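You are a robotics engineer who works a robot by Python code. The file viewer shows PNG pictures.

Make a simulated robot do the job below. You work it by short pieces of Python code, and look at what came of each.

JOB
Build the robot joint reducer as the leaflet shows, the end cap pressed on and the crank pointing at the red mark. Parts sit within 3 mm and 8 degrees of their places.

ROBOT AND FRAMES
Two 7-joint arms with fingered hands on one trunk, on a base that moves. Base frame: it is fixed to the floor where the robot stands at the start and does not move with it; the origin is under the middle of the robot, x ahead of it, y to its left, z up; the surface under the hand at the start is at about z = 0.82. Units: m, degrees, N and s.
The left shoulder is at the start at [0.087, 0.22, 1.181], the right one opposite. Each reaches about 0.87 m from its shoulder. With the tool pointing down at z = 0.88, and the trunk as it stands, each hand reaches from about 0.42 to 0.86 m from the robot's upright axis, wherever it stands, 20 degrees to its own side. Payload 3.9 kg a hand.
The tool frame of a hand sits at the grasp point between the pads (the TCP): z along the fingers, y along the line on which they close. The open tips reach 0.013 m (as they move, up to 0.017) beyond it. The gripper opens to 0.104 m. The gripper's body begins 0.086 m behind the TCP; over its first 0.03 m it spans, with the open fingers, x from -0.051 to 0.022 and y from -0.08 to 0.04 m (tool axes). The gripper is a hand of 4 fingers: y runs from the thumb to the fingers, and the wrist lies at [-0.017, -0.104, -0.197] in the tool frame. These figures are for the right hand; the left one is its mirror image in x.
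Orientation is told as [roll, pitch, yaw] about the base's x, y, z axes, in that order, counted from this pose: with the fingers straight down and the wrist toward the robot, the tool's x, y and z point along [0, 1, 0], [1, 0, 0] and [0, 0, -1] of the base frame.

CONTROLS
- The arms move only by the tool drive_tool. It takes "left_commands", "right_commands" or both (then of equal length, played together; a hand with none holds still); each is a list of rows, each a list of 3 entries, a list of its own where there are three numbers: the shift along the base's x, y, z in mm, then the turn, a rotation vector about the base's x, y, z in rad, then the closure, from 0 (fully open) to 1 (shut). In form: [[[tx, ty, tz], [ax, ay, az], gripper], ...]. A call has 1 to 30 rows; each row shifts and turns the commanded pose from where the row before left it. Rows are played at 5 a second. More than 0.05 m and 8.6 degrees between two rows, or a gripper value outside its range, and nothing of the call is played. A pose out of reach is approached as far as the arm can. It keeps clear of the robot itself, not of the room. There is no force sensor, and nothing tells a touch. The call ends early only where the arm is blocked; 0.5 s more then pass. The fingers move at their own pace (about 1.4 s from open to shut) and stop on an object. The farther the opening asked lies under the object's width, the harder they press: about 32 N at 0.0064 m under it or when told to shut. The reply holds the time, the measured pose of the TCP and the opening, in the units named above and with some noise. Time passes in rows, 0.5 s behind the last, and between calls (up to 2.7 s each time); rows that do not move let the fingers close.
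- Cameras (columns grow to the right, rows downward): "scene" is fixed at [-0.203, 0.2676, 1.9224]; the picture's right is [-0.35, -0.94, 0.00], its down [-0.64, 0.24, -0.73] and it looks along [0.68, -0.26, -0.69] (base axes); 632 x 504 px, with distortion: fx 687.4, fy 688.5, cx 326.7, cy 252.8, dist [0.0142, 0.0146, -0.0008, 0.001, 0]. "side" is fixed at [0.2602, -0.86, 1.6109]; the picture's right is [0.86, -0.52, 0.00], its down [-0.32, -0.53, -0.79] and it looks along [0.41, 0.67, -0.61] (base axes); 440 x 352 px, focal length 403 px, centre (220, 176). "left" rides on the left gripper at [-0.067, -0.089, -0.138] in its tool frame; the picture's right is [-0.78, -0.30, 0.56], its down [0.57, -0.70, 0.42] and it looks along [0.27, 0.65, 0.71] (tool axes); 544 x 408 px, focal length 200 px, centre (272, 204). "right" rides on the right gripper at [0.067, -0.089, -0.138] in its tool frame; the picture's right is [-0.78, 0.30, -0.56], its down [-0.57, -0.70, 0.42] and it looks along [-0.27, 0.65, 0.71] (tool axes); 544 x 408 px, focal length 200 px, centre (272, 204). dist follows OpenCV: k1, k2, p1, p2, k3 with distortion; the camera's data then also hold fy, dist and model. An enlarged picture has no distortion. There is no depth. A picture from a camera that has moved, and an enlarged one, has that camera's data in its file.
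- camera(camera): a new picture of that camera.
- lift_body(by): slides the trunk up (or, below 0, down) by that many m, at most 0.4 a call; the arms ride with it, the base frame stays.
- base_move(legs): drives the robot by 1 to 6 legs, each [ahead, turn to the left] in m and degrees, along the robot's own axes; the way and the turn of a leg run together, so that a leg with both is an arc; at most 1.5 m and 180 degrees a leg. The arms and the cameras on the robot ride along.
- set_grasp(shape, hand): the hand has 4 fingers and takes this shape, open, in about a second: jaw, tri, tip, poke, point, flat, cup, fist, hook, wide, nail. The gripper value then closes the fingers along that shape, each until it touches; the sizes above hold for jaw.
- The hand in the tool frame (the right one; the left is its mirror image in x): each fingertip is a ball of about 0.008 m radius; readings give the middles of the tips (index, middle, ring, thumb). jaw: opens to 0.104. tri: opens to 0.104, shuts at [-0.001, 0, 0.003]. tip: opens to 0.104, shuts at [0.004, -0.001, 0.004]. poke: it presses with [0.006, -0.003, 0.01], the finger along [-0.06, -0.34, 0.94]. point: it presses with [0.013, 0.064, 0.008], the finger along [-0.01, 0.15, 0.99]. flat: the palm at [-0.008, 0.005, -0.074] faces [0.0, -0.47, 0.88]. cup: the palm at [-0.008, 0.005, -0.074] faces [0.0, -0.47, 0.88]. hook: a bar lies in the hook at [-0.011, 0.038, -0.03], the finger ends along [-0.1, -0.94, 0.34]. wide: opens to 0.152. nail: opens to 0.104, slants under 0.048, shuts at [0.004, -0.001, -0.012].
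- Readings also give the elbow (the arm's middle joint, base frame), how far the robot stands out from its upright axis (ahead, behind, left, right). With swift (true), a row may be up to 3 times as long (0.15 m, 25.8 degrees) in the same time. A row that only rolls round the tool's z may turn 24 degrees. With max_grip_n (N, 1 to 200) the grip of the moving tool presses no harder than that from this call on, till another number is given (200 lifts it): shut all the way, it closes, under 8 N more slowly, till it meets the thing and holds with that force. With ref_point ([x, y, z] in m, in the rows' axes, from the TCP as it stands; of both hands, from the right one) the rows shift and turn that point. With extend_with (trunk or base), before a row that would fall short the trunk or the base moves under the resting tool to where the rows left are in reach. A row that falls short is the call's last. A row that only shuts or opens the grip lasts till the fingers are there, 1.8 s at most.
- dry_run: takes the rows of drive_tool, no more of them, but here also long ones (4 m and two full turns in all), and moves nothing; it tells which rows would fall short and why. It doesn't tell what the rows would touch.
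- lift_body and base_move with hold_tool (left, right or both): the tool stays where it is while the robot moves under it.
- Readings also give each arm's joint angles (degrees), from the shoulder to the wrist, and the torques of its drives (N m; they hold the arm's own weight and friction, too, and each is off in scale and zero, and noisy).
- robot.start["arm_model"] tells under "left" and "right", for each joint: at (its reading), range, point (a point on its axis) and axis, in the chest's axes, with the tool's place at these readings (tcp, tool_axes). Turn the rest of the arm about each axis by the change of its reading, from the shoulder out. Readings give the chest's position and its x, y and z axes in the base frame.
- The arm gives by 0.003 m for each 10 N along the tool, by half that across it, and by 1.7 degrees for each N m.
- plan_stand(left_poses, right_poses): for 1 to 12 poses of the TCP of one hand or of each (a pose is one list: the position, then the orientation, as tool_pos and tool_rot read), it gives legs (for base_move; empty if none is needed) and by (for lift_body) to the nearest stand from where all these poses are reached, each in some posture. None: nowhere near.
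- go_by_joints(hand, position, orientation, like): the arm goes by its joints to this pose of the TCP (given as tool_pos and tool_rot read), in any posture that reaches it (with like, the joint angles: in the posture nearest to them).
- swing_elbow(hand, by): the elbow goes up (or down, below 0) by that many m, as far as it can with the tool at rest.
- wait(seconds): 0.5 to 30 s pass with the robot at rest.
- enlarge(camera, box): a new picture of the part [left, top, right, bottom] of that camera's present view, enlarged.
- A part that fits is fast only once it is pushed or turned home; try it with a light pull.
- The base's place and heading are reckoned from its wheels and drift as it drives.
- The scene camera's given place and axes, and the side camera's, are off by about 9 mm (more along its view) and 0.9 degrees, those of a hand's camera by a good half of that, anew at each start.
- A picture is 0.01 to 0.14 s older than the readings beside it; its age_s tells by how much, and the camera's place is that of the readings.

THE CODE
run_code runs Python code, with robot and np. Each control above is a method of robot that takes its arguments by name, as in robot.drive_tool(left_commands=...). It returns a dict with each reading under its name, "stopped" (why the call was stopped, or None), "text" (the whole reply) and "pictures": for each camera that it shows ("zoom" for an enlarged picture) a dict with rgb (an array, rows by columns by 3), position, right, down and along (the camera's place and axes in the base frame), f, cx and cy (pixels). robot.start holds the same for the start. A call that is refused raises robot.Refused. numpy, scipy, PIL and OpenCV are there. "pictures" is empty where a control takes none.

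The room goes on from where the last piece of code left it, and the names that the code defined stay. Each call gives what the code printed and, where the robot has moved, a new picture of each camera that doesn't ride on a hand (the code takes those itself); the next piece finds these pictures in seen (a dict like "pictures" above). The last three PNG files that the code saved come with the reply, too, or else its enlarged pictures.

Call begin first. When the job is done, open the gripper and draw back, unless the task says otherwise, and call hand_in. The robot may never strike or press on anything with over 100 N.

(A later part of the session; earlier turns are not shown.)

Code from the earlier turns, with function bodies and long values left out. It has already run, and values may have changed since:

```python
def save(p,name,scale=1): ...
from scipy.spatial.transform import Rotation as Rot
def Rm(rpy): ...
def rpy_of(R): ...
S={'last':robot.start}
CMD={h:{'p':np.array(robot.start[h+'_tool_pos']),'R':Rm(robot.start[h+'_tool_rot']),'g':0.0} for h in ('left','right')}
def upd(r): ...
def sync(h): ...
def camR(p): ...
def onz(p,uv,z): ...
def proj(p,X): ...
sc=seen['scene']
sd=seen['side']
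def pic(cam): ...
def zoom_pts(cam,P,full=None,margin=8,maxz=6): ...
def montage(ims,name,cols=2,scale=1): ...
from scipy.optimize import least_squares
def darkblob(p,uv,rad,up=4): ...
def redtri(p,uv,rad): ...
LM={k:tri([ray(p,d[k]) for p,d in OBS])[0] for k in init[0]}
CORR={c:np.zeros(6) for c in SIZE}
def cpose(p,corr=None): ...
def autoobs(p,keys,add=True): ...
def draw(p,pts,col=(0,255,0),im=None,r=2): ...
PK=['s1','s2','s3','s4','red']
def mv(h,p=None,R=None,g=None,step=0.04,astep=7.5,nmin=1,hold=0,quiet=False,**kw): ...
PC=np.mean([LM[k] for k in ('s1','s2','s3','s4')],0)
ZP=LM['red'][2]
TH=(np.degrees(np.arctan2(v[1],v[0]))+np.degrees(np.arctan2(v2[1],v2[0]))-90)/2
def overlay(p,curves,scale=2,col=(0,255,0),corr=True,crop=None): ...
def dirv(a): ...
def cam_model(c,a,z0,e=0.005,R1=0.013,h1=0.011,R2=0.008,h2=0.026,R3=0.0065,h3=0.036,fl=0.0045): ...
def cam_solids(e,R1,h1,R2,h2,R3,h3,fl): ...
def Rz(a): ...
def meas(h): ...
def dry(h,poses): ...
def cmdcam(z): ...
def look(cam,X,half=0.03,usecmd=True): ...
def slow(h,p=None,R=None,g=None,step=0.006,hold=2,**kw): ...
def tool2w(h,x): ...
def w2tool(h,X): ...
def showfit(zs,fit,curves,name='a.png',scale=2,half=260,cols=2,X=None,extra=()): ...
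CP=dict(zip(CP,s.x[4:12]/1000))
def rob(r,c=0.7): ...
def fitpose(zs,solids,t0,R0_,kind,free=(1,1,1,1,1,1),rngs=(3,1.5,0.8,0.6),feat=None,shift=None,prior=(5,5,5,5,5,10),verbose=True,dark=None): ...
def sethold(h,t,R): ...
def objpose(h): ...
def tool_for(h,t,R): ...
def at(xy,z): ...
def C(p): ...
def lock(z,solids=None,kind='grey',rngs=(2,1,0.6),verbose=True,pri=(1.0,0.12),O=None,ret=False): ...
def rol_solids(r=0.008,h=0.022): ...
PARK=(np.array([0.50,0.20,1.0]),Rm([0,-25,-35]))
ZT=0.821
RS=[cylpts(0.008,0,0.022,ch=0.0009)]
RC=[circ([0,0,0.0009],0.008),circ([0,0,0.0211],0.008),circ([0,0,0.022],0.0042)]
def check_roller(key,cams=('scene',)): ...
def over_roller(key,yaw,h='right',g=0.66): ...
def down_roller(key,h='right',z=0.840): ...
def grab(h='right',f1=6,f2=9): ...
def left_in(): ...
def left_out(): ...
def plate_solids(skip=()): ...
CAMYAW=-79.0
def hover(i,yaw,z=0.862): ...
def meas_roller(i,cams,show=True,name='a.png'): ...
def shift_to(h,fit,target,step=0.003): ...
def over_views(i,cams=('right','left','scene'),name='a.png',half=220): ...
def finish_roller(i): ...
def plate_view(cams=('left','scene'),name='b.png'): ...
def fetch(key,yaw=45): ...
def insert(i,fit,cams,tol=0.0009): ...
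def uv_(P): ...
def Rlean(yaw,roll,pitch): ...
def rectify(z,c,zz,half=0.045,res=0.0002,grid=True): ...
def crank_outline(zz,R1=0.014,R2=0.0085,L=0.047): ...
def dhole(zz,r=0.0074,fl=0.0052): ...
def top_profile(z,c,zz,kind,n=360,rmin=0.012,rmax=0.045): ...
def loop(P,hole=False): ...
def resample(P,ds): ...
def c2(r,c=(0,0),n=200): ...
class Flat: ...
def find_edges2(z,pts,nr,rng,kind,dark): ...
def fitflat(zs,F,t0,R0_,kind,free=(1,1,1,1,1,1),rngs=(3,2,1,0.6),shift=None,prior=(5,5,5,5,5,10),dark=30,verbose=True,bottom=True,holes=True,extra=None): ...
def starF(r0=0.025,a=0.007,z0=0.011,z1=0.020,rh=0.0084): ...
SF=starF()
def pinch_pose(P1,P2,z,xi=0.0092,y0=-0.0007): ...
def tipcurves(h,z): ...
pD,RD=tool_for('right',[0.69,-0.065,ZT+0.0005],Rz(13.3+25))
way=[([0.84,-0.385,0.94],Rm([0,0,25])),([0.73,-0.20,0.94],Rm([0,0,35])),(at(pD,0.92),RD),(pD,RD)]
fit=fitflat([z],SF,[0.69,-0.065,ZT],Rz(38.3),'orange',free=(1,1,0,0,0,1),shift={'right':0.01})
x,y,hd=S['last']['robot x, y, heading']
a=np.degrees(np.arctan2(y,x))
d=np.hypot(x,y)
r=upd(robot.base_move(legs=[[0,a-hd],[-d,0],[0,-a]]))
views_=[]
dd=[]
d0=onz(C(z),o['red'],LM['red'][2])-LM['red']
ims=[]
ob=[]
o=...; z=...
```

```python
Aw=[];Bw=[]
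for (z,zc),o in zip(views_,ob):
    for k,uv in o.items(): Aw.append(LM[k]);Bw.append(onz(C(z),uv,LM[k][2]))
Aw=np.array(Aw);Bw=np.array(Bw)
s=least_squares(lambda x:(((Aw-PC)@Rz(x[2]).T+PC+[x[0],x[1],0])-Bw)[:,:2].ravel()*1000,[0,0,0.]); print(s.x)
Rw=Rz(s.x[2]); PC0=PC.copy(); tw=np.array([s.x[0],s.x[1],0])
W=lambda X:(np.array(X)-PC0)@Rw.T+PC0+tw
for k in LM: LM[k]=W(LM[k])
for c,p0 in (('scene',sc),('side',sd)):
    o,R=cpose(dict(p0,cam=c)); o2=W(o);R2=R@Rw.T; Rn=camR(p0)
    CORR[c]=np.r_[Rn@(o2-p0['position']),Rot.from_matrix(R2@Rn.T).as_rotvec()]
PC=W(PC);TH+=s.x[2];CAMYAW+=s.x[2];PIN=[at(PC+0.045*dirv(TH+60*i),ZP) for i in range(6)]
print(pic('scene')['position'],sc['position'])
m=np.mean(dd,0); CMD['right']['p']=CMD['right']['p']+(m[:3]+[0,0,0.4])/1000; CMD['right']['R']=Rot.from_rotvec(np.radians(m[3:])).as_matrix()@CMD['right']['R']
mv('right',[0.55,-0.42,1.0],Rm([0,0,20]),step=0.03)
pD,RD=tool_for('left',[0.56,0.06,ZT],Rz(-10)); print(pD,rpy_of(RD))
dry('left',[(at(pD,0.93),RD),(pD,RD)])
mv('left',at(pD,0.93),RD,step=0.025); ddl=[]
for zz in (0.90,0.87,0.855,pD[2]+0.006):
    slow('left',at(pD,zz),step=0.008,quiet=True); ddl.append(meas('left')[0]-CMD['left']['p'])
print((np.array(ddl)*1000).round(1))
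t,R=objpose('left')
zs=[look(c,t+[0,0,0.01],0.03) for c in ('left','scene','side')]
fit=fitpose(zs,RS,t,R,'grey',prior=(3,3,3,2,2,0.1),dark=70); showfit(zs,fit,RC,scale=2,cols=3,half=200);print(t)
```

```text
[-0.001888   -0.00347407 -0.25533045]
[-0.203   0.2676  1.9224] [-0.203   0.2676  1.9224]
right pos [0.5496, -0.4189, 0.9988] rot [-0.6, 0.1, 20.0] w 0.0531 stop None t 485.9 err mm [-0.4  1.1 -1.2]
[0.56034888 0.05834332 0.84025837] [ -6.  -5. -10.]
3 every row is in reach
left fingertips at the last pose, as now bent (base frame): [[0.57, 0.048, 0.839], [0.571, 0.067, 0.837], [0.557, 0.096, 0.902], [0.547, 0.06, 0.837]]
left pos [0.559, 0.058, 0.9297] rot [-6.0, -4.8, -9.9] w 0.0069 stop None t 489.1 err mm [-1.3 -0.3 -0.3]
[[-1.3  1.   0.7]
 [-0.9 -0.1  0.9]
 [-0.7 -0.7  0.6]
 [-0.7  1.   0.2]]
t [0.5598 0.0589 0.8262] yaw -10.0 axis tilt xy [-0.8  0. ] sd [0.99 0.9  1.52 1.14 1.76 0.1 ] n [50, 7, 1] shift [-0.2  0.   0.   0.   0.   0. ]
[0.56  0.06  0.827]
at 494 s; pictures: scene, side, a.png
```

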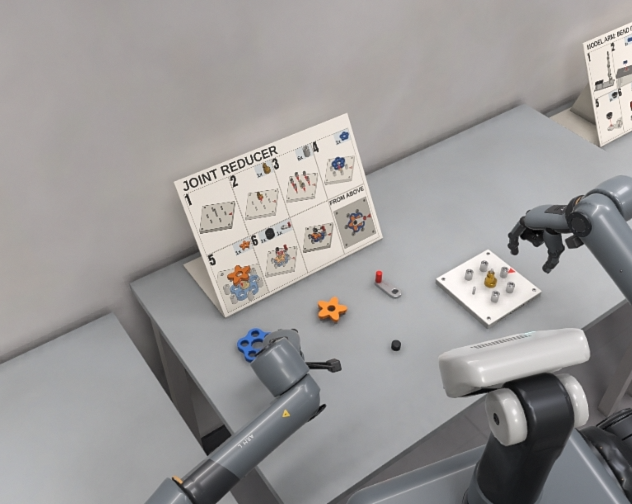

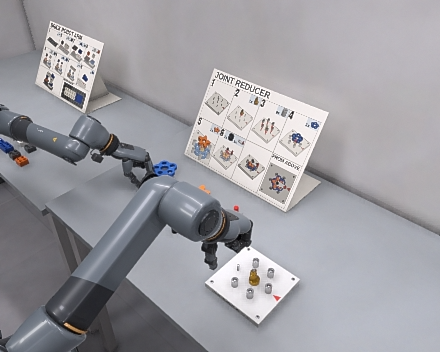

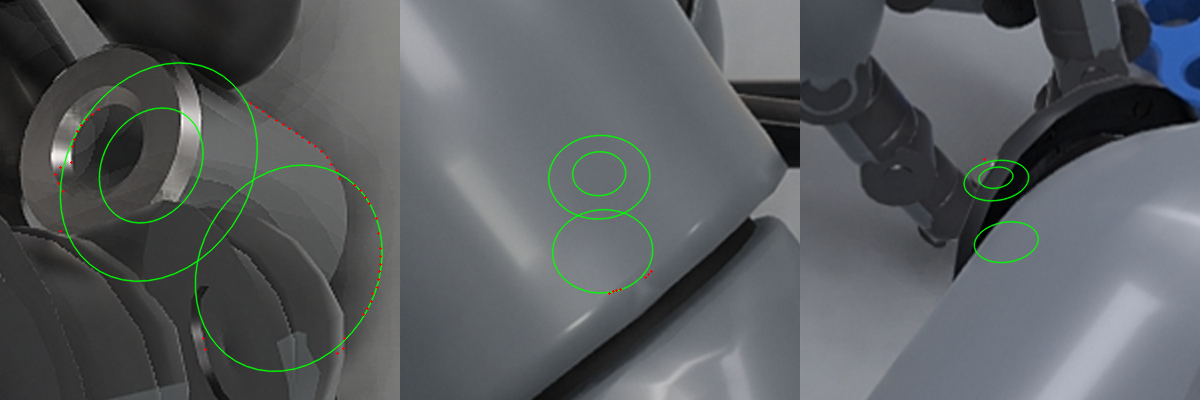

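```python
slow('left',pD-[0,0,0.0012],step=0.0015)
mv('left',g=0.70,quiet=True); mv('left',nmin=2,quiet=True)
slow('left',at(pD,0.87),step=0.006,hold=0); slow('left',at(pD,0.94),step=0.02,hold=0)
upd(robot.set_grasp(shape='fist',hand='left')); CMD['left']['g']=0
mv('left',*PARK,step=0.03)
z=look('scene',[0.56,0.06,0.83],0.03)
fit=fitpose([z],RS,[0.56,0.06,ZT],np.eye(3),'grey',free=(1,1,0,0,0,0),dark=40,rngs=(4,2,1,0.6)); showfit([z],fit,RC,cols=1,half=200)
LM['r7']=at(fit[0],0.8416); o=autoobs(z,['r7'],add=False); print(onz(C(z),o['r7'],0.8416))
```

```text
left pos [0.5603, 0.0588, 0.8404] rot [-6.1, -4.9, -10.1] w 0.0071 stop None t 495.5 err mm [-0.   0.5  1.3]
left pos [0.5598, 0.0569, 0.8709] rot [-6.1, -4.9, -10.1] w 0.0319 stop None t 499.5 err mm [-0.5 -1.4  0.9]
left pos [0.5598, 0.057, 0.9392] rot [-6.0, -4.9, -10.1] w 0.0319 stop None t 500.8 err mm [-0.5 -1.3 -0.8]
left pos [0.5016, 0.1988, 1.0014] rot [0.1, -25.0, -35.1] w 0.0 stop None t 504.1 err mm [ 1.6 -1.2  1.4]
t [0.5599 0.0589 0.821 ] yaw 0.0 axis tilt xy [0. 0.] sd [ 0.21  0.17  5.    5.    5.   10.  ] n [99] shift [ 0. -0.]
[0.56041537 0.05854388 0.8416    ]
at 504 s; pictures: scene, side, a.png
```

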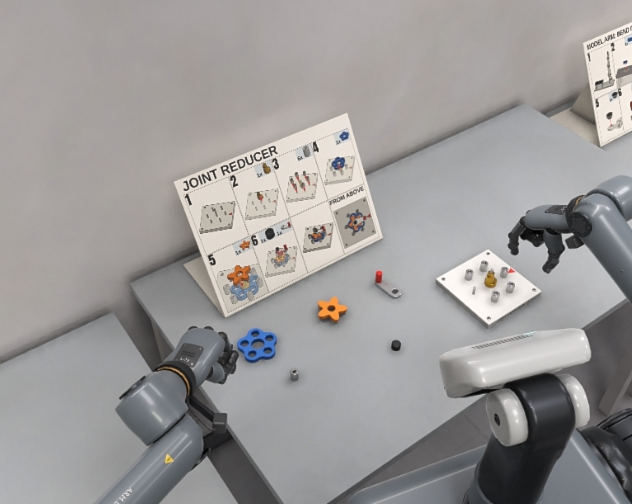

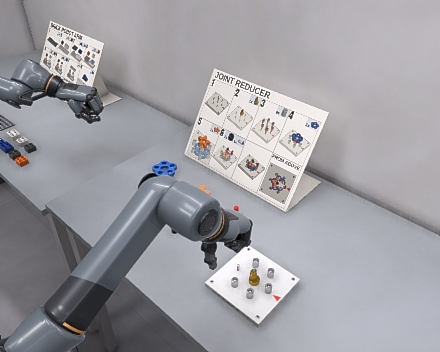

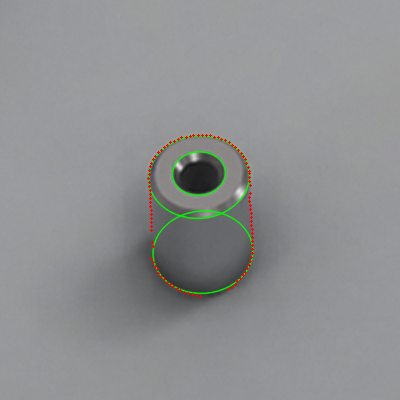

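```python
LM['r7']=np.array([0.5602,0.0587,0.8416])
PARK=(np.array([0.48,0.29,1.04]),Rm([0,-25,-35]))
mv('left',*PARK,quiet=True)
upd(robot.set_grasp(shape='tri',hand='right')); CMD['right']['g']=0
fetch('r7',55); hover(3,62,0.862)
zs,fit=meas_roller(3,('left','side','scene'),name='b.png'); over_views(3,('right','left','side','scene'),half=200)
```

```text
check r7 [array([ 0.1, -0. ,  0. ]), array([ 0.1, -0.6,  0. ])]
right pos [0.5606, 0.0613, 0.8408] rot [-0.2, 0.1, 54.9] w 0.0362 stop None t 512.7 err mm [0.6 0.3 0.8]
check r7 [array([ 0. , -1.8,  0. ])]
grip [[0.0081, 0.0091, 0.0036], [-0.0118, 0.0099, 0.0043], [-0.0298, -0.0051, -0.0644], [0.0, -0.0141, 0.003]] 0.0066
right pos [0.6259, -0.3616, 0.8801] rot [-0.2, 0.1, 61.8] w 0.0061 stop None t 528.4 err mm [ 1.2  0.2 -1.1]
t [ 0.6256 -0.3633  0.8611] yaw 7.0 axis tilt xy [-0.2  0.9] sd [0.18 0.2  0.17 1.19 1.08 0.1 ] n [55, 29, 40] shift [-0.  -0.   0.   0.  -0.   0.1]
vs expected [-1.4  0.5 -0.9] vs pin [-1.4  0.5 24.7]
at 528 s; pictures: scene, side, b.png, a.png
```

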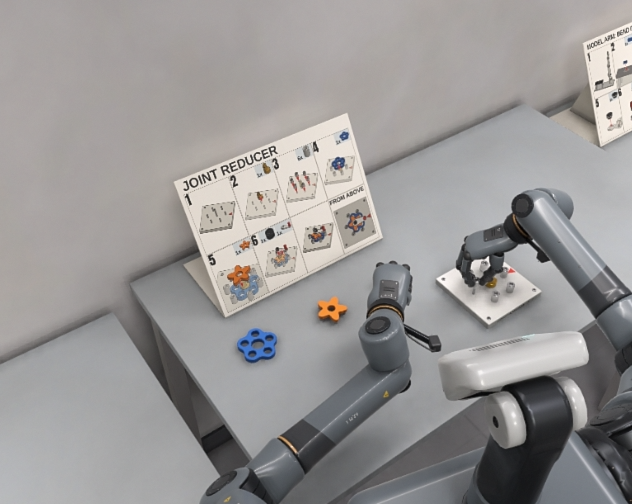

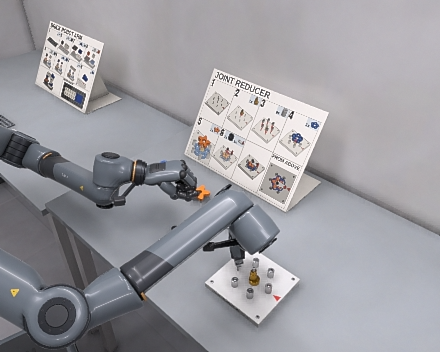

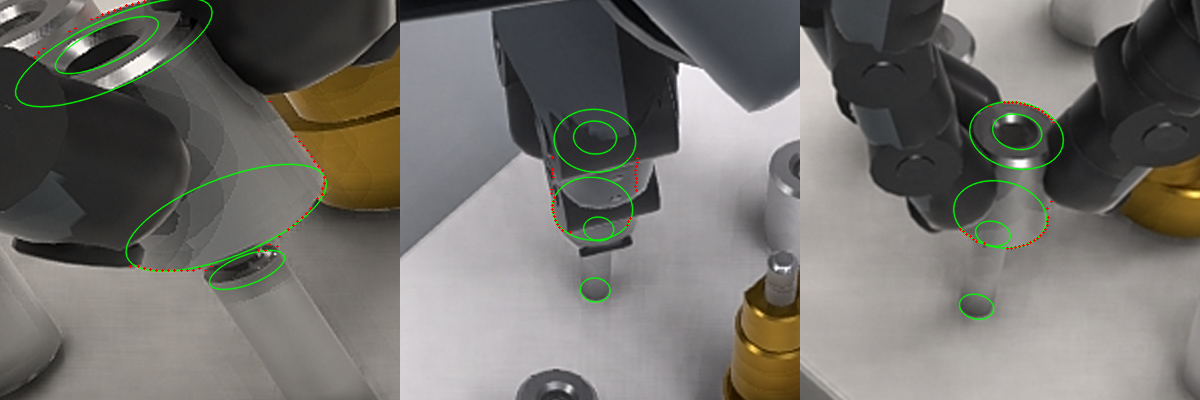

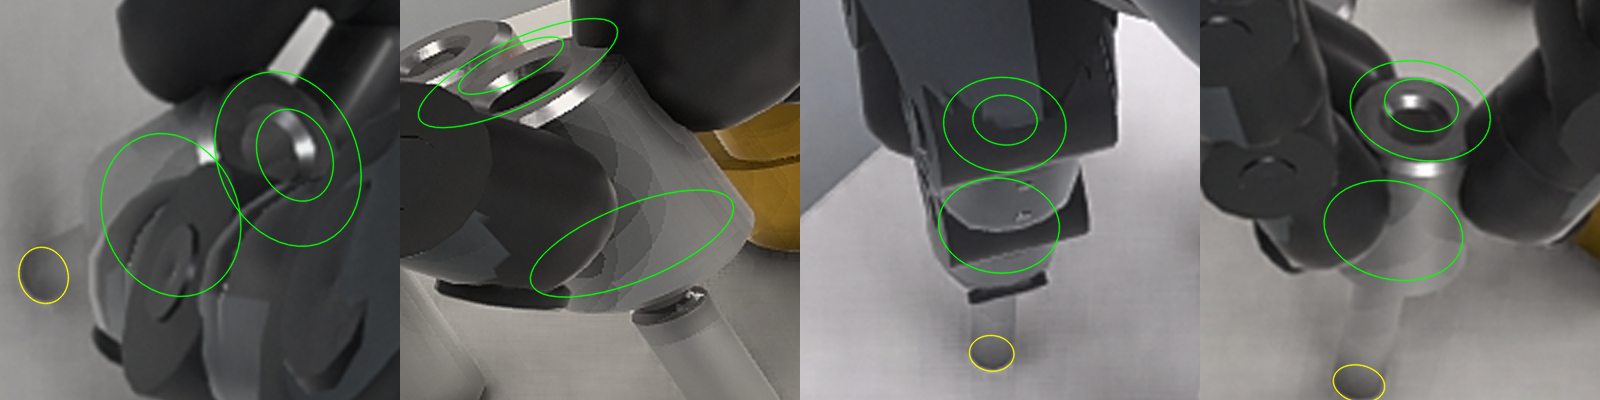

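```python
shift_to('right',fit,at(PIN[3],ZP+0.0225))
zs,fit=meas_roller(3,('left','scene'),name='b.png'); over_views(3,('right','left','scene'),half=200)
```

```text
t [ 0.6262 -0.3631  0.86  ] yaw 7.0 axis tilt xy [-0.1  0.8] sd [0.37 0.41 0.32 1.27 1.2  0.1 ] n [49, 41] shift [-0. -0.  0.  0.]
vs expected [-0.8  0.7  1.1] vs pin [-0.8  0.7 23.6]
at 530 s; pictures: scene, side, b.png, a.png
```

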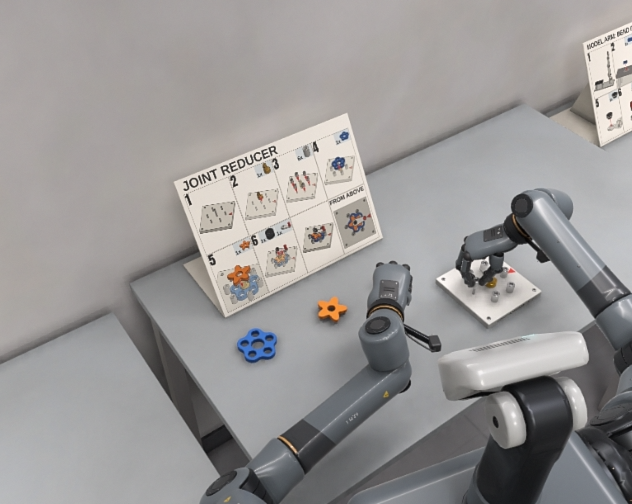

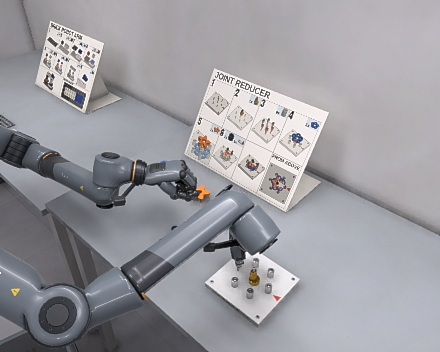

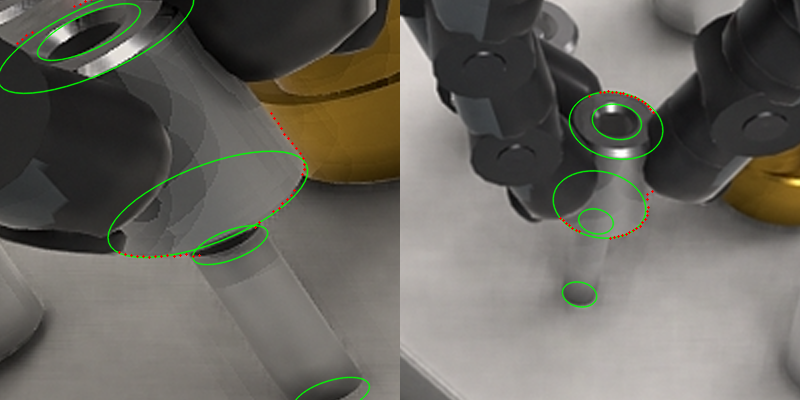

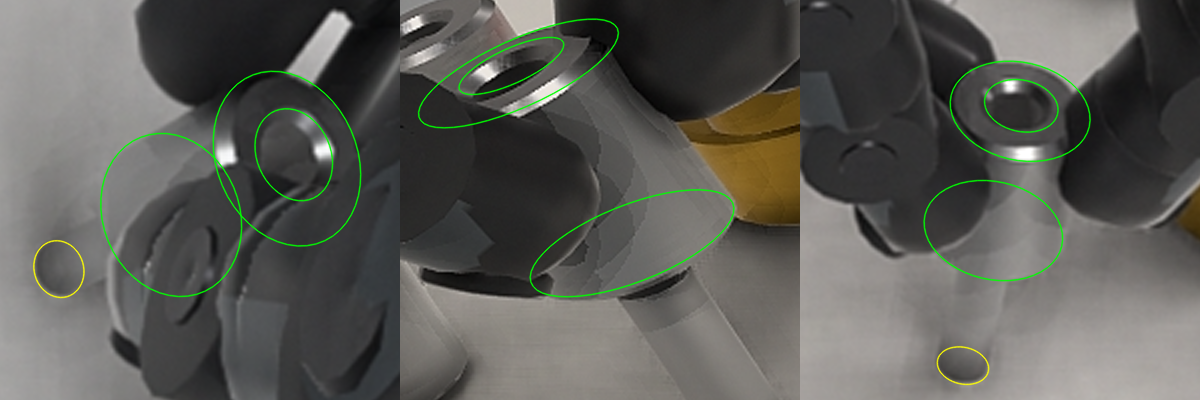

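```python
slow('right',CMD['right']['p']+[0.0003,-0.0003,-0.0095],step=0.0015)
zs,fit=meas_roller(3,('left','scene'),show=False); over_views(3,('right','left','scene'),half=200)
if fit[0][2]-ZP<0.0155:
    finish_roller(3); mv('right',[0.60,-0.52,1.0],Rm([0,0,40]),step=0.03); plate_view(('left','scene'),'b.png')
```

```text
right pos [0.6259, -0.3611, 0.8671] rot [-0.2, 0.1, 61.8] w 0.0059 stop None t 531.4 err mm [-0.6  1.5 -2.4]
t [ 0.626  -0.3626  0.8498] yaw 7.0 axis tilt xy [-0.   0.7] sd [0.35 0.39 0.32 1.25 1.23 0.1 ] n [70, 46] shift [-0.  -0.   0.   0.1]
vs expected [-1.3  1.5  0.4] vs pin [-1.   1.2 13.4]
right pos [0.6008, -0.5211, 0.9987] rot [-0.2, 0.1, 40.2] w 0.0245 stop None t 539.4 err mm [ 0.8 -1.1 -1.3]
at 539 s; pictures: scene, side, a.png, b.png
```

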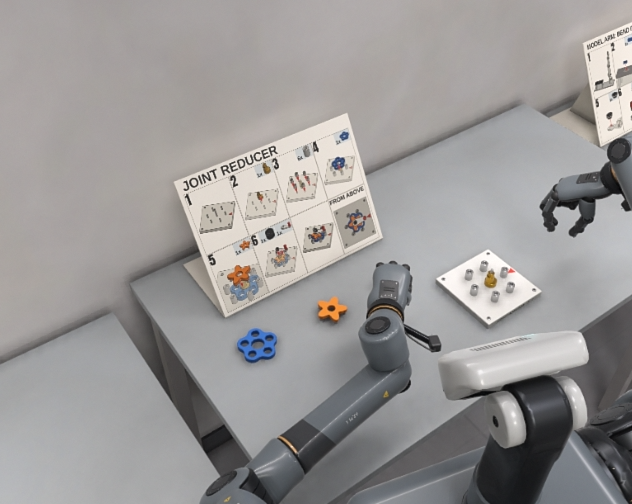

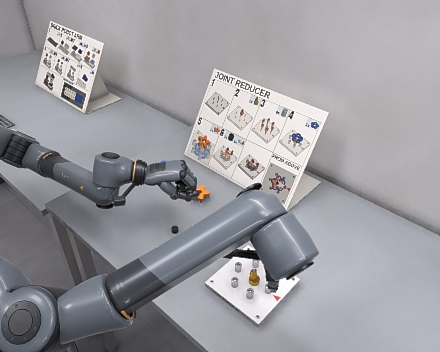

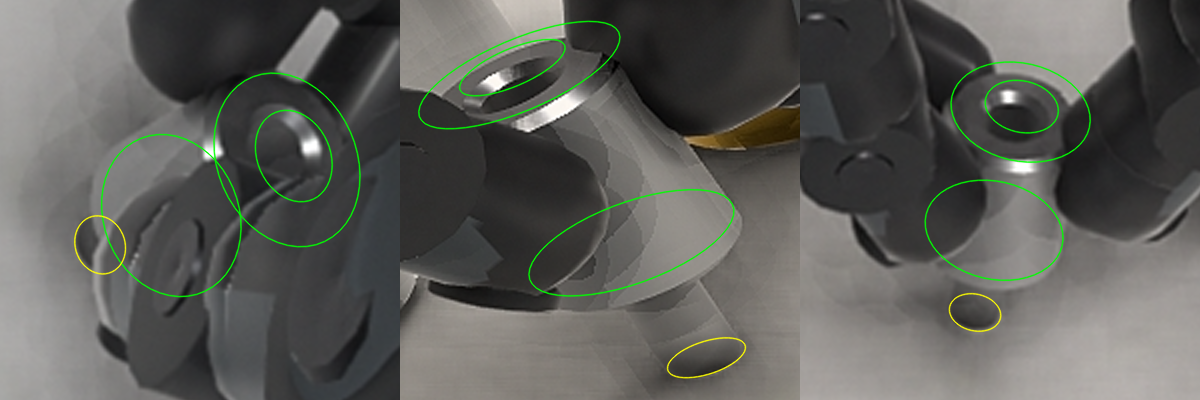

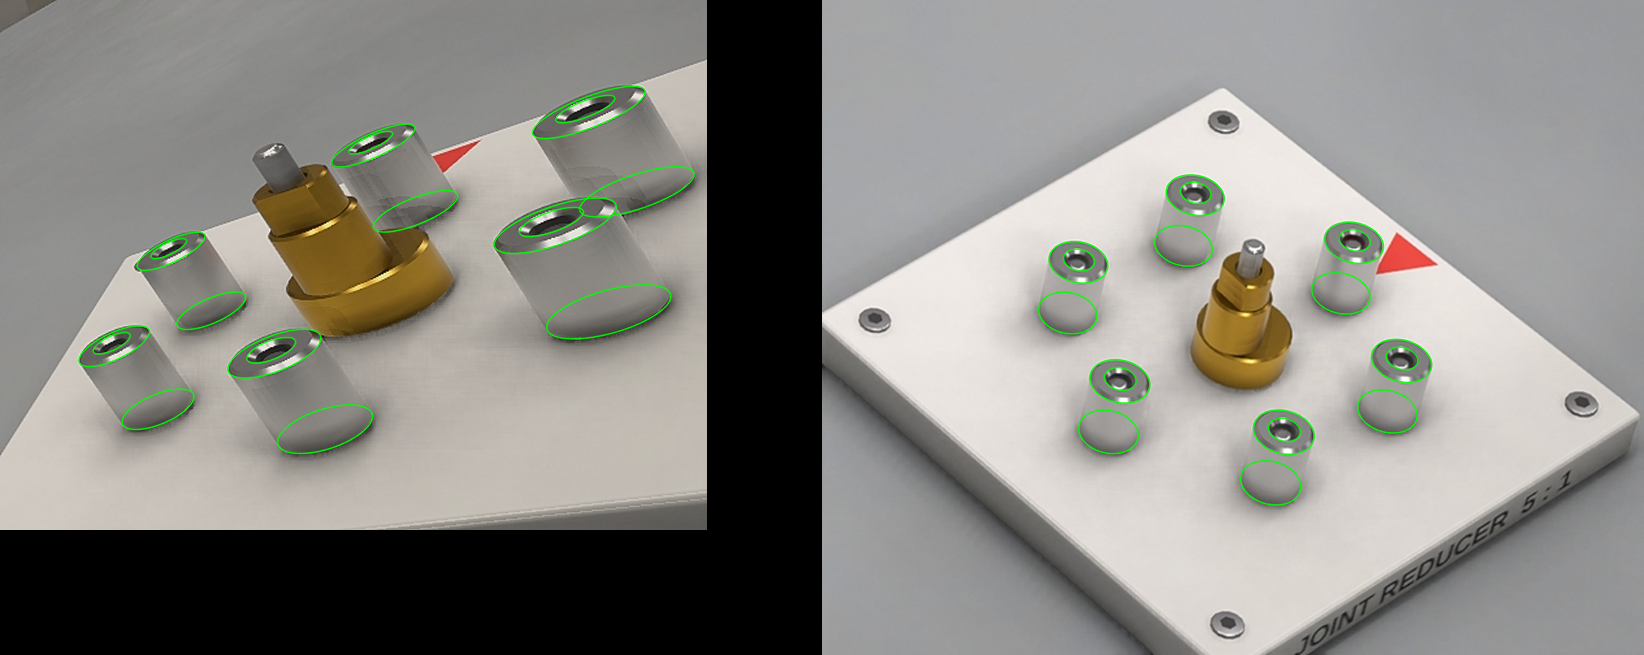

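```python
zs=[lock(look(c,at(PC,0.855),0.045),plate_solids(),verbose=False) for c in ('left','scene','right')]
fit=fitpose(zs,cam_solids(**CP),at(PC,ZP+0.0003),Rz(CAMYAW),'brass',free=(0,0,1,0,0,1),dark=60,rngs=(1,0.6)); print('TH',TH)
showfit(zs,fit,cam_model([0,0],0,0,**CP),'b.png',scale=2,cols=3,half=200)
left_out()
def cyc(R=0.045,Rr=0.0083,e=0.0045,n=720):
    t=np.linspace(0,2*np.pi,n,endpoint=False); P=np.c_[R*np.cos(t)-e*np.cos(6*t),R*np.sin(t)-e*np.sin(6*t)]
    T=np.c_[-R*np.sin(t)+6*e*np.sin(6*t),R*np.cos(t)-6*e*np.cos(6*t)]; N=np.c_[T[:,1],-T[:,0]];N/=np.linalg.norm(N,axis=1)[:,None]
    return P-Rr*N
DISC=np.array([0.654,0.107,ZT])
upd(robot.set_grasp(shape='tip',hand='right')); CMD['right']['g']=0
mv('right',[0.60,-0.20,1.0],Rm([0,0,45]),step=0.04); 
dry('right',[([0.665,0.07,0.94],Rm([0,0,45])),([0.654,0.107,0.835],Rm([0,0,45]))])
mv('right',[0.665,0.06,0.94],Rm([0,0,45]),step=0.025,hold=3)
DV=[look('right',DISC,0.06),look('scene',DISC,0.05),look('left',DISC,0.06)]
montage([rectify(z,DISC,0.832,0.05,0.00018) for z in DV],'a.png',3)
```

```text
t [ 0.6393 -0.4071  0.8369] yaw -78.6 axis tilt xy [0. 0.] sd [5.   5.   0.1  5.   5.   0.79] n [203, 130, 153] shift [-0.1  0.1 -0.1 -0.   0.  -0. ]
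TH -74.1835061204091
right pos [0.5995, -0.199, 0.9987] rot [-0.4, 0.2, 45.0] w 0.0986 stop None t 546.5 err mm [-0.5  1.  -1.3]
2 every row is in reach
right fingertips at the last pose, as now bent (base frame): [[0.686, 0.158, 0.831], [0.659, 0.099, 0.88], [0.67, 0.082, 0.888], [0.611, 0.066, 0.833]]
right pos [0.6651, 0.0618, 0.9375] rot [-0.4, 0.2, 45.0] w 0.0986 stop None t 549.6 err mm [ 0.1  1.8 -2.5]
at 550 s; pictures: scene, side, b.png, a.png
```

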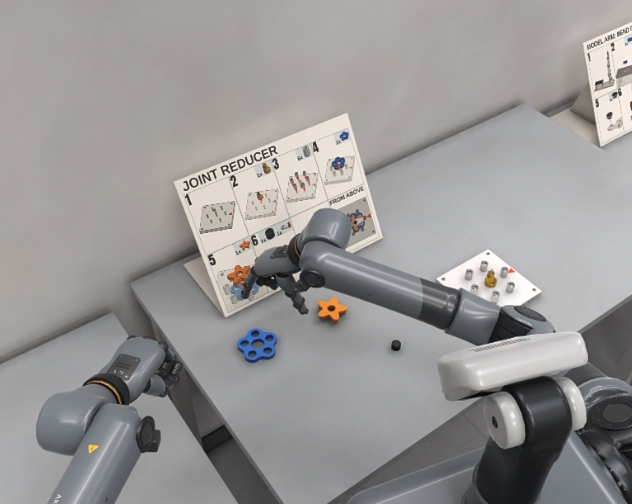

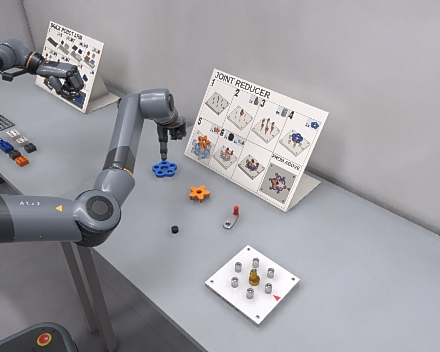

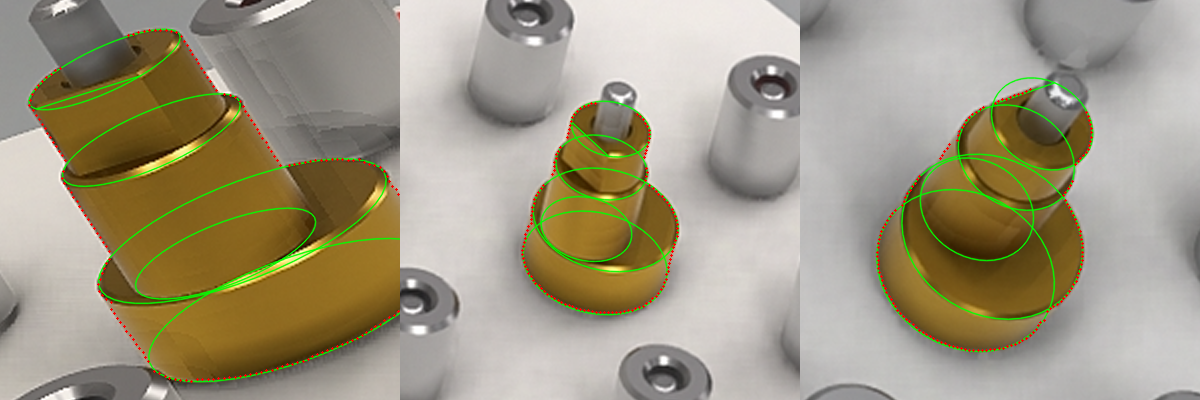

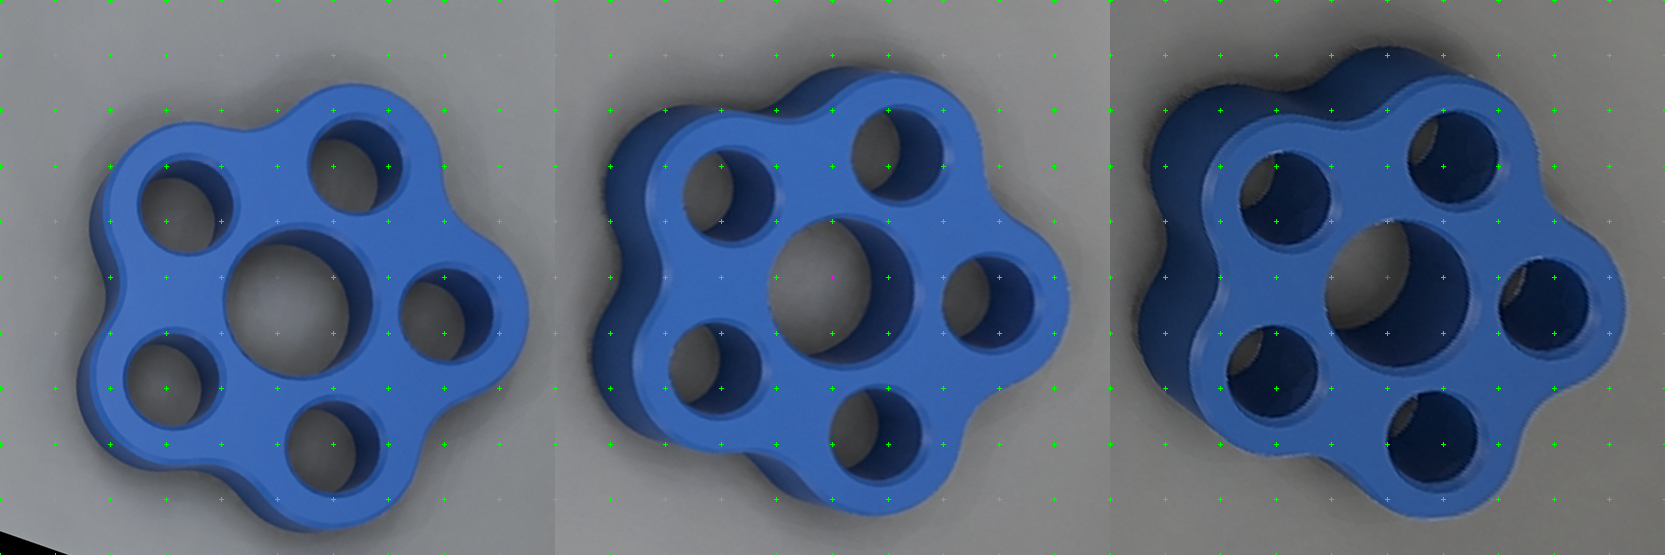

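```python
def discF(Rr=0.0084,h=0.011,rc=0.0133,rh=0.0084,Rh=0.027,ch=0.0012):
    return Flat(cyc(Rr=Rr),[c2(rc)]+[c2(rh,Rh*dirv(36+72*k)[:2]) for k in range(5)],0,h,ch=ch)
DV.append(look('side',DISC,0.05))
best=None
def flatcost(F,fit,zs,kind):
    t,R,qe=fit; rs=[]
    for z,(q,_) in zip(zs,qe):
        X,n=F.samples(q,t,R); s_=q['f']/(camR(q)@(t-q['position']))[2]/1000
        i,E=find_edges2(z,proj(q,X@R.T+t),n,max(0.8*s_,1.5),kind,20); r=((E-proj(q,X[i]@R.T+t))*n[i]).sum(1)/s_
        rad=np.hypot(*X[i][:,:2].T); top=X[i][:,2]>0.005
        rs.append([np.round(np.median(r[m]),2) if m.sum()>3 else None for m in ((rad>0.0305)&top&(X[i][:,2]>0),(rad>0.0305)&~top,(rad<0.016)&top,(rad<0.016)&~top)])
    return rs
for h in (0.010,0.011,0.012):
    DF=discF(h=h); fit=fitflat(DV,DF,[0.6565,0.1035,ZT],Rz(32),'blue',free=(1,1,1,0,0,1),dark=20); print(h,flatcost(DF,fit,DV,'blue'))
DF=discF(h=0.011); fit=fitflat(DV,DF,[0.6565,0.1035,ZT],Rz(32),'blue',free=(1,1,1,0,0,1),dark=20)
showfit(DV,fit,DF.curves(),scale=2,half=330)
```

```text
t [0.6558 0.1042 0.8227] yaw 31.6 axis tilt xy [0. 0.] sd [0.13 0.13 0.16 5.   5.   0.08] n [471, 342, 229, 184] shift [ 2.6  1.1 -0.2 -0.1 -0.1 -0.5 -0.   0.2]
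0.01 [[np.float64(0.17), np.float64(0.47), np.float64(0.17), np.float64(0.54)], [np.float64(0.04), np.float64(0.38), np.float64(0.13), np.float64(0.38)], [np.float64(-0.03), np.float64(0.16), np.float64(0.16), None], [np.float64(0.0), np.float64(0.2), np.float64(0.2), None]]
t [0.6555 0.1041 0.8216] yaw 31.6 axis tilt xy [0. 0.] sd [0.13 0.13 0.16 5.   5.   0.08] n [567, 511, 362, 321] shift [ 2.8  1.  -0.3 -0.1 -0.2 -0.3  0.1  0.3]
0.011 [[np.float64(0.17), np.float64(0.32), np.float64(0.24), np.float64(0.39)], [np.float64(0.21), np.float64(0.55), np.float64(0.21), np.float64(0.55)], [np.float64(0.07), np.float64(0.65), np.float64(0.36), np.float64(0.65)], [np.float64(0.14), np.float64(0.54), np.float64(0.27), np.float64(0.54)]]
t [0.6557 0.1043 0.8206] yaw 31.6 axis tilt xy [0. 0.] sd [0.11 0.13 0.15 5.   5.   0.06] n [613, 551, 400, 316] shift [ 2.7  1.1 -0.2 -0.1 -0.1 -0.5  0.1  0.2]
0.012 [[np.float64(0.17), np.float64(0.25), np.float64(0.17), np.float64(0.1)], [np.float64(0.13), np.float64(0.21), np.float64(0.13), np.float64(0.13)], [np.float64(0.07), np.float64(0.16), np.float64(0.26), np.float64(0.16)], [np.float64(0.0), np.float64(0.0), np.float64(0.27), np.float64(0.14)]]
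t [0.6555 0.1041 0.8216] yaw 31.6 axis tilt xy [0. 0.] sd [0.13 0.13 0.16 5.   5.   0.08] n [567, 511, 362, 321] shift [ 2.8  1.  -0.3 -0.1 -0.2 -0.3  0.1  0.3]
at 550 s; pictures: a.png
```

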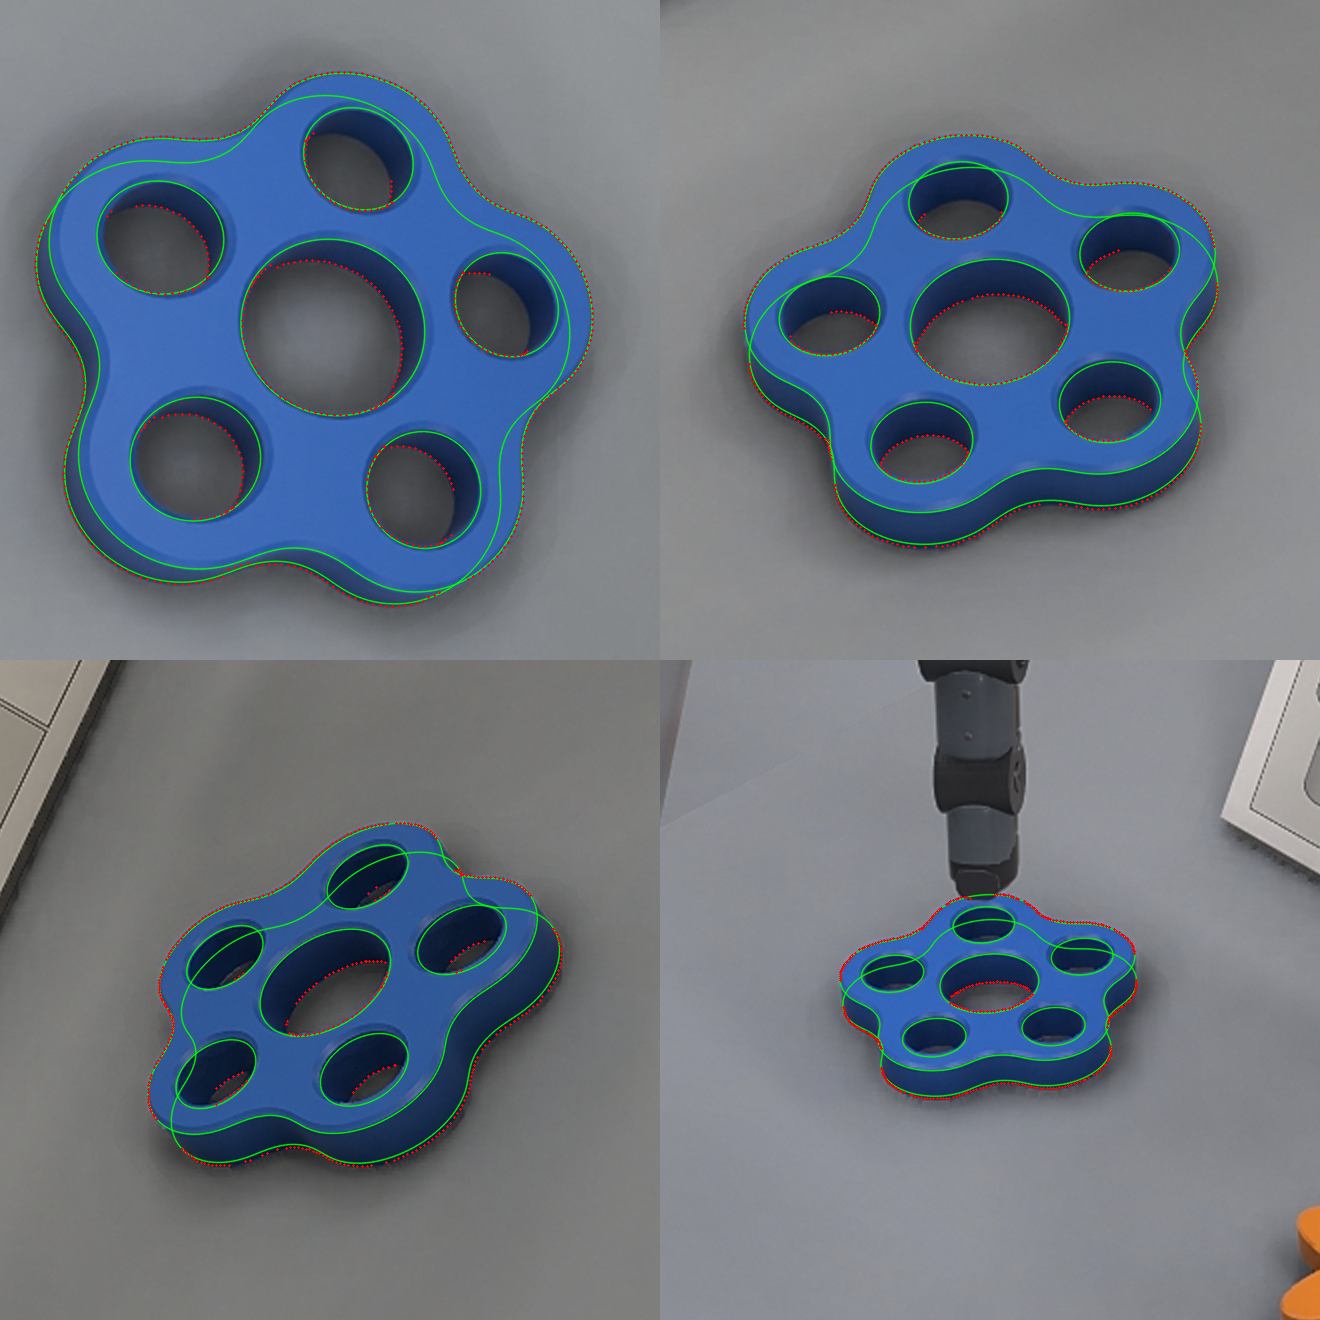

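```python
ZT=0.8207
DF=discF(h=0.012,Rr=0.00825,rc=0.0131,rh=0.0083)
fit=fitflat(DV,DF,[0.6557,0.1043,ZT],Rz(31.6-72),'blue',free=(1,1,1,0,0,1),dark=20,rngs=(3,1,0.6))
tD,RDs=fit[0],fit[1]
P1=tD+RDs@[-0.004,0.0473,0];P2=tD+RDs@[-0.004,-0.0473,0]
pG,RG,yw=pinch_pose(P1,P2,0.8332,xi=0.0115,y0=-0.003); print(pG,yw)
mv('left',[0.52,0.31,0.93],Rm([0,-45,-25]),step=0.03,quiet=True)
mv('right',at(pG,0.89),RG,g=0.0,step=0.015,astep=4)
ddr=[]
for zz in (0.87,0.855,0.845,0.839):
    slow('right',at(pG,zz),step=0.005,quiet=True); ddr.append(meas('right')[0]-CMD['right']['p'])
print((np.array(ddr)*1000).round(1),S['last']['right_fingertips'])
zs=[look(c,tD+[0,0,0.012],0.075) for c in ('right','left','scene','side')]
montage([overlay(z,[c@RDs.T+tD for c in DF.curves()[:3]]+tipcurves('right',z),1.3) for z in zs],'a.png')
```

```text
t [0.6561 0.1044 0.8203] yaw -40.4 axis tilt xy [0. 0.] sd [0.11 0.12 0.15 5.   5.   0.06] n [637, 551, 402, 315] shift [ 2.6  1.2 -0.1 -0.   0.1 -0.7 -0.2  0.1]
[0.65913431 0.10477365 0.8332    ] 42.618483991526666
right pos [0.6582, 0.1061, 0.8882] rot [-0.1, 0.5, 42.7] w 0.0986 stop None t 552.2 err mm [-0.9  1.3 -1.8]
[[ 0.1  1.2 -1.2]
 [-2.1  0.1 -0.8]
 [-1.2  0.1 -1.3]
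 [ 1.5  0.7  0. ]] [[0.0122, 0.0583, 0.0029], [-0.011, -0.0032, -0.0457], [-0.0298, -0.0064, -0.0539], [-0.0001, -0.0599, 0.0011]]
at 557 s; pictures: scene, side, a.png
```

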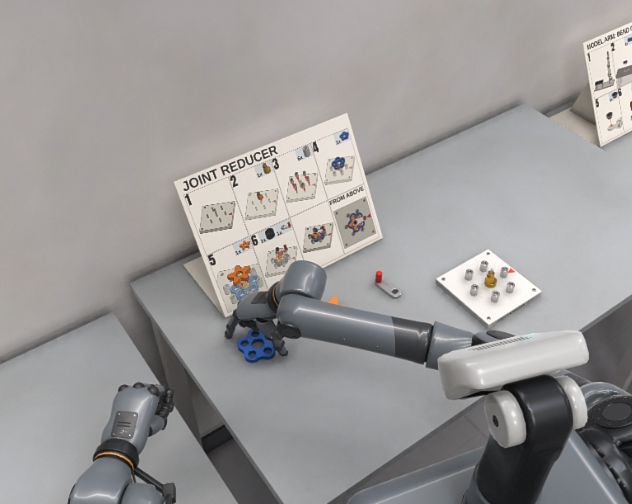

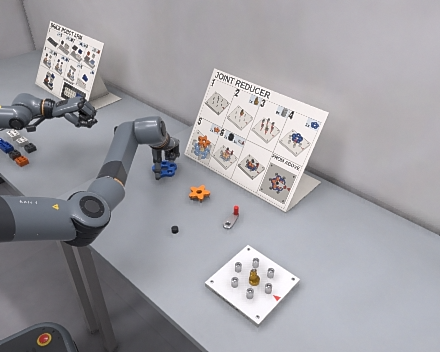

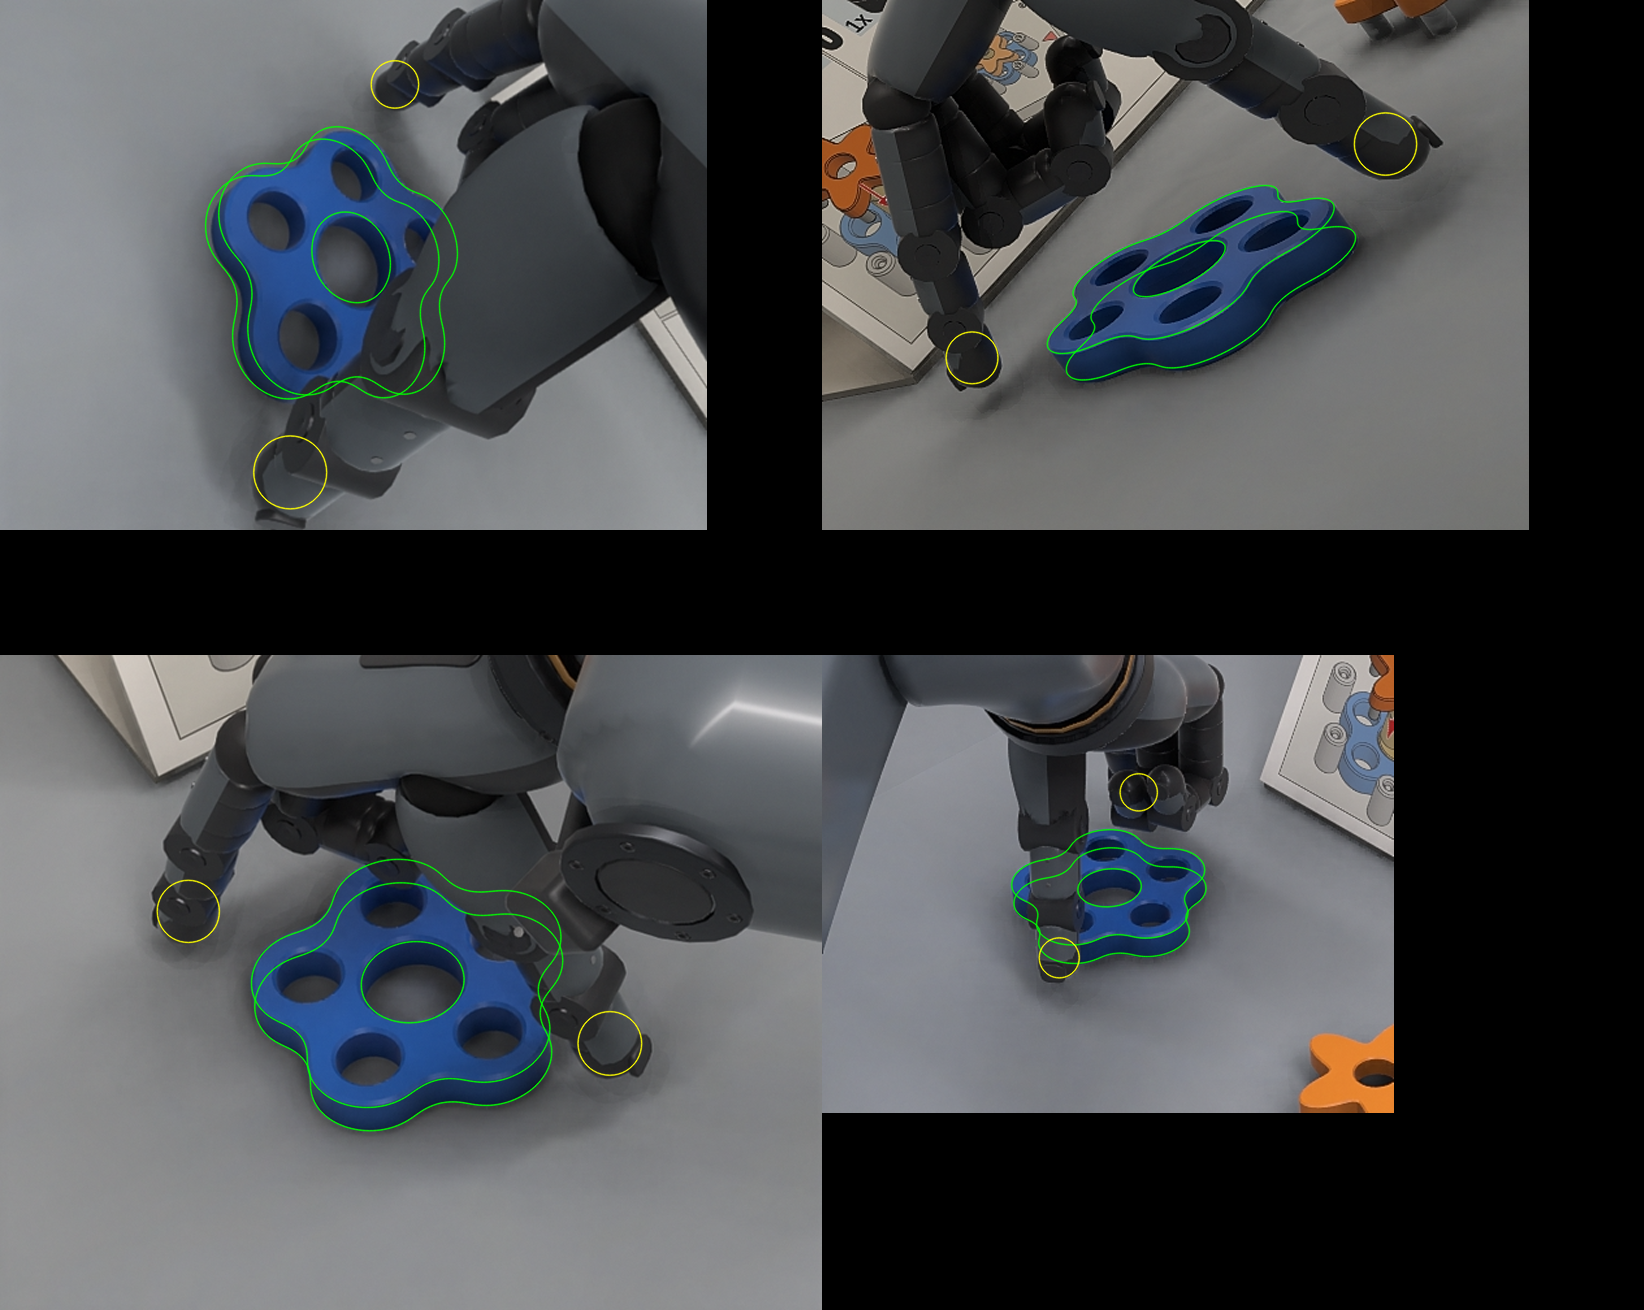

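```python
slow('right',at(pG,0.8345),step=0.002)
grab('right',7,15)
zs0=[look(c,tD+[0,0,0.012],0.07) for c in ('left',)]
sethold('right',tD,RDs)
slow('right',CMD['right']['p']+[0,0,0.012],step=0.003)
t,R=objpose('right')
zs=[look(c,t+[0,0,0.008],0.06) for c in ('right','left','scene','side')]
fit=fitflat(zs,DF,t,R,'blue',dark=20,rngs=(4,2,1,0.6)); print(w2tool('right',fit[0]),S['last']['right_fingertips'])
showfit(zs,fit,DF.curves()[:3],scale=1.5,half=300); save(zs0[0],'b.png',1.5)
```

```text
right pos [0.659, 0.1047, 0.834] rot [-0.1, 0.4, 42.7] w 0.0986 stop None t 557.9 err mm [-0.1 -0.1 -0.5]
grip [[0.0092, 0.0303, 0.0038], [-0.0104, -0.0038, -0.0573], [-0.0304, -0.0056, -0.0648], [-0.0013, -0.0408, 0.0025]] 0.0567
in tool [ 0.0018 -0.0025  0.0142]
right pos [0.6576, 0.1057, 0.8449] rot [-0.1, 0.4, 42.7] w 0.0531 stop None t 562.6 err mm [-1.5  0.9 -1.6]
t [0.6584 0.1031 0.8301] yaw -43.2 axis tilt xy [ 4.5 -0.3] sd [0.39 0.31 0.37 0.31 0.3  0.46] n [19, 106, 26, 13] shift [-0.7 -0.7  0.4  1.4  0.  -0.  -0.  -0. ]
[-0.00071395 -0.00166368  0.01638376] [[0.0093, 0.0298, 0.0045], [-0.0115, -0.0019, -0.0586], [-0.0299, -0.0044, -0.0638], [-0.0007, -0.0397, 0.0029]]
at 563 s; pictures: scene, side, a.png, b.png
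```

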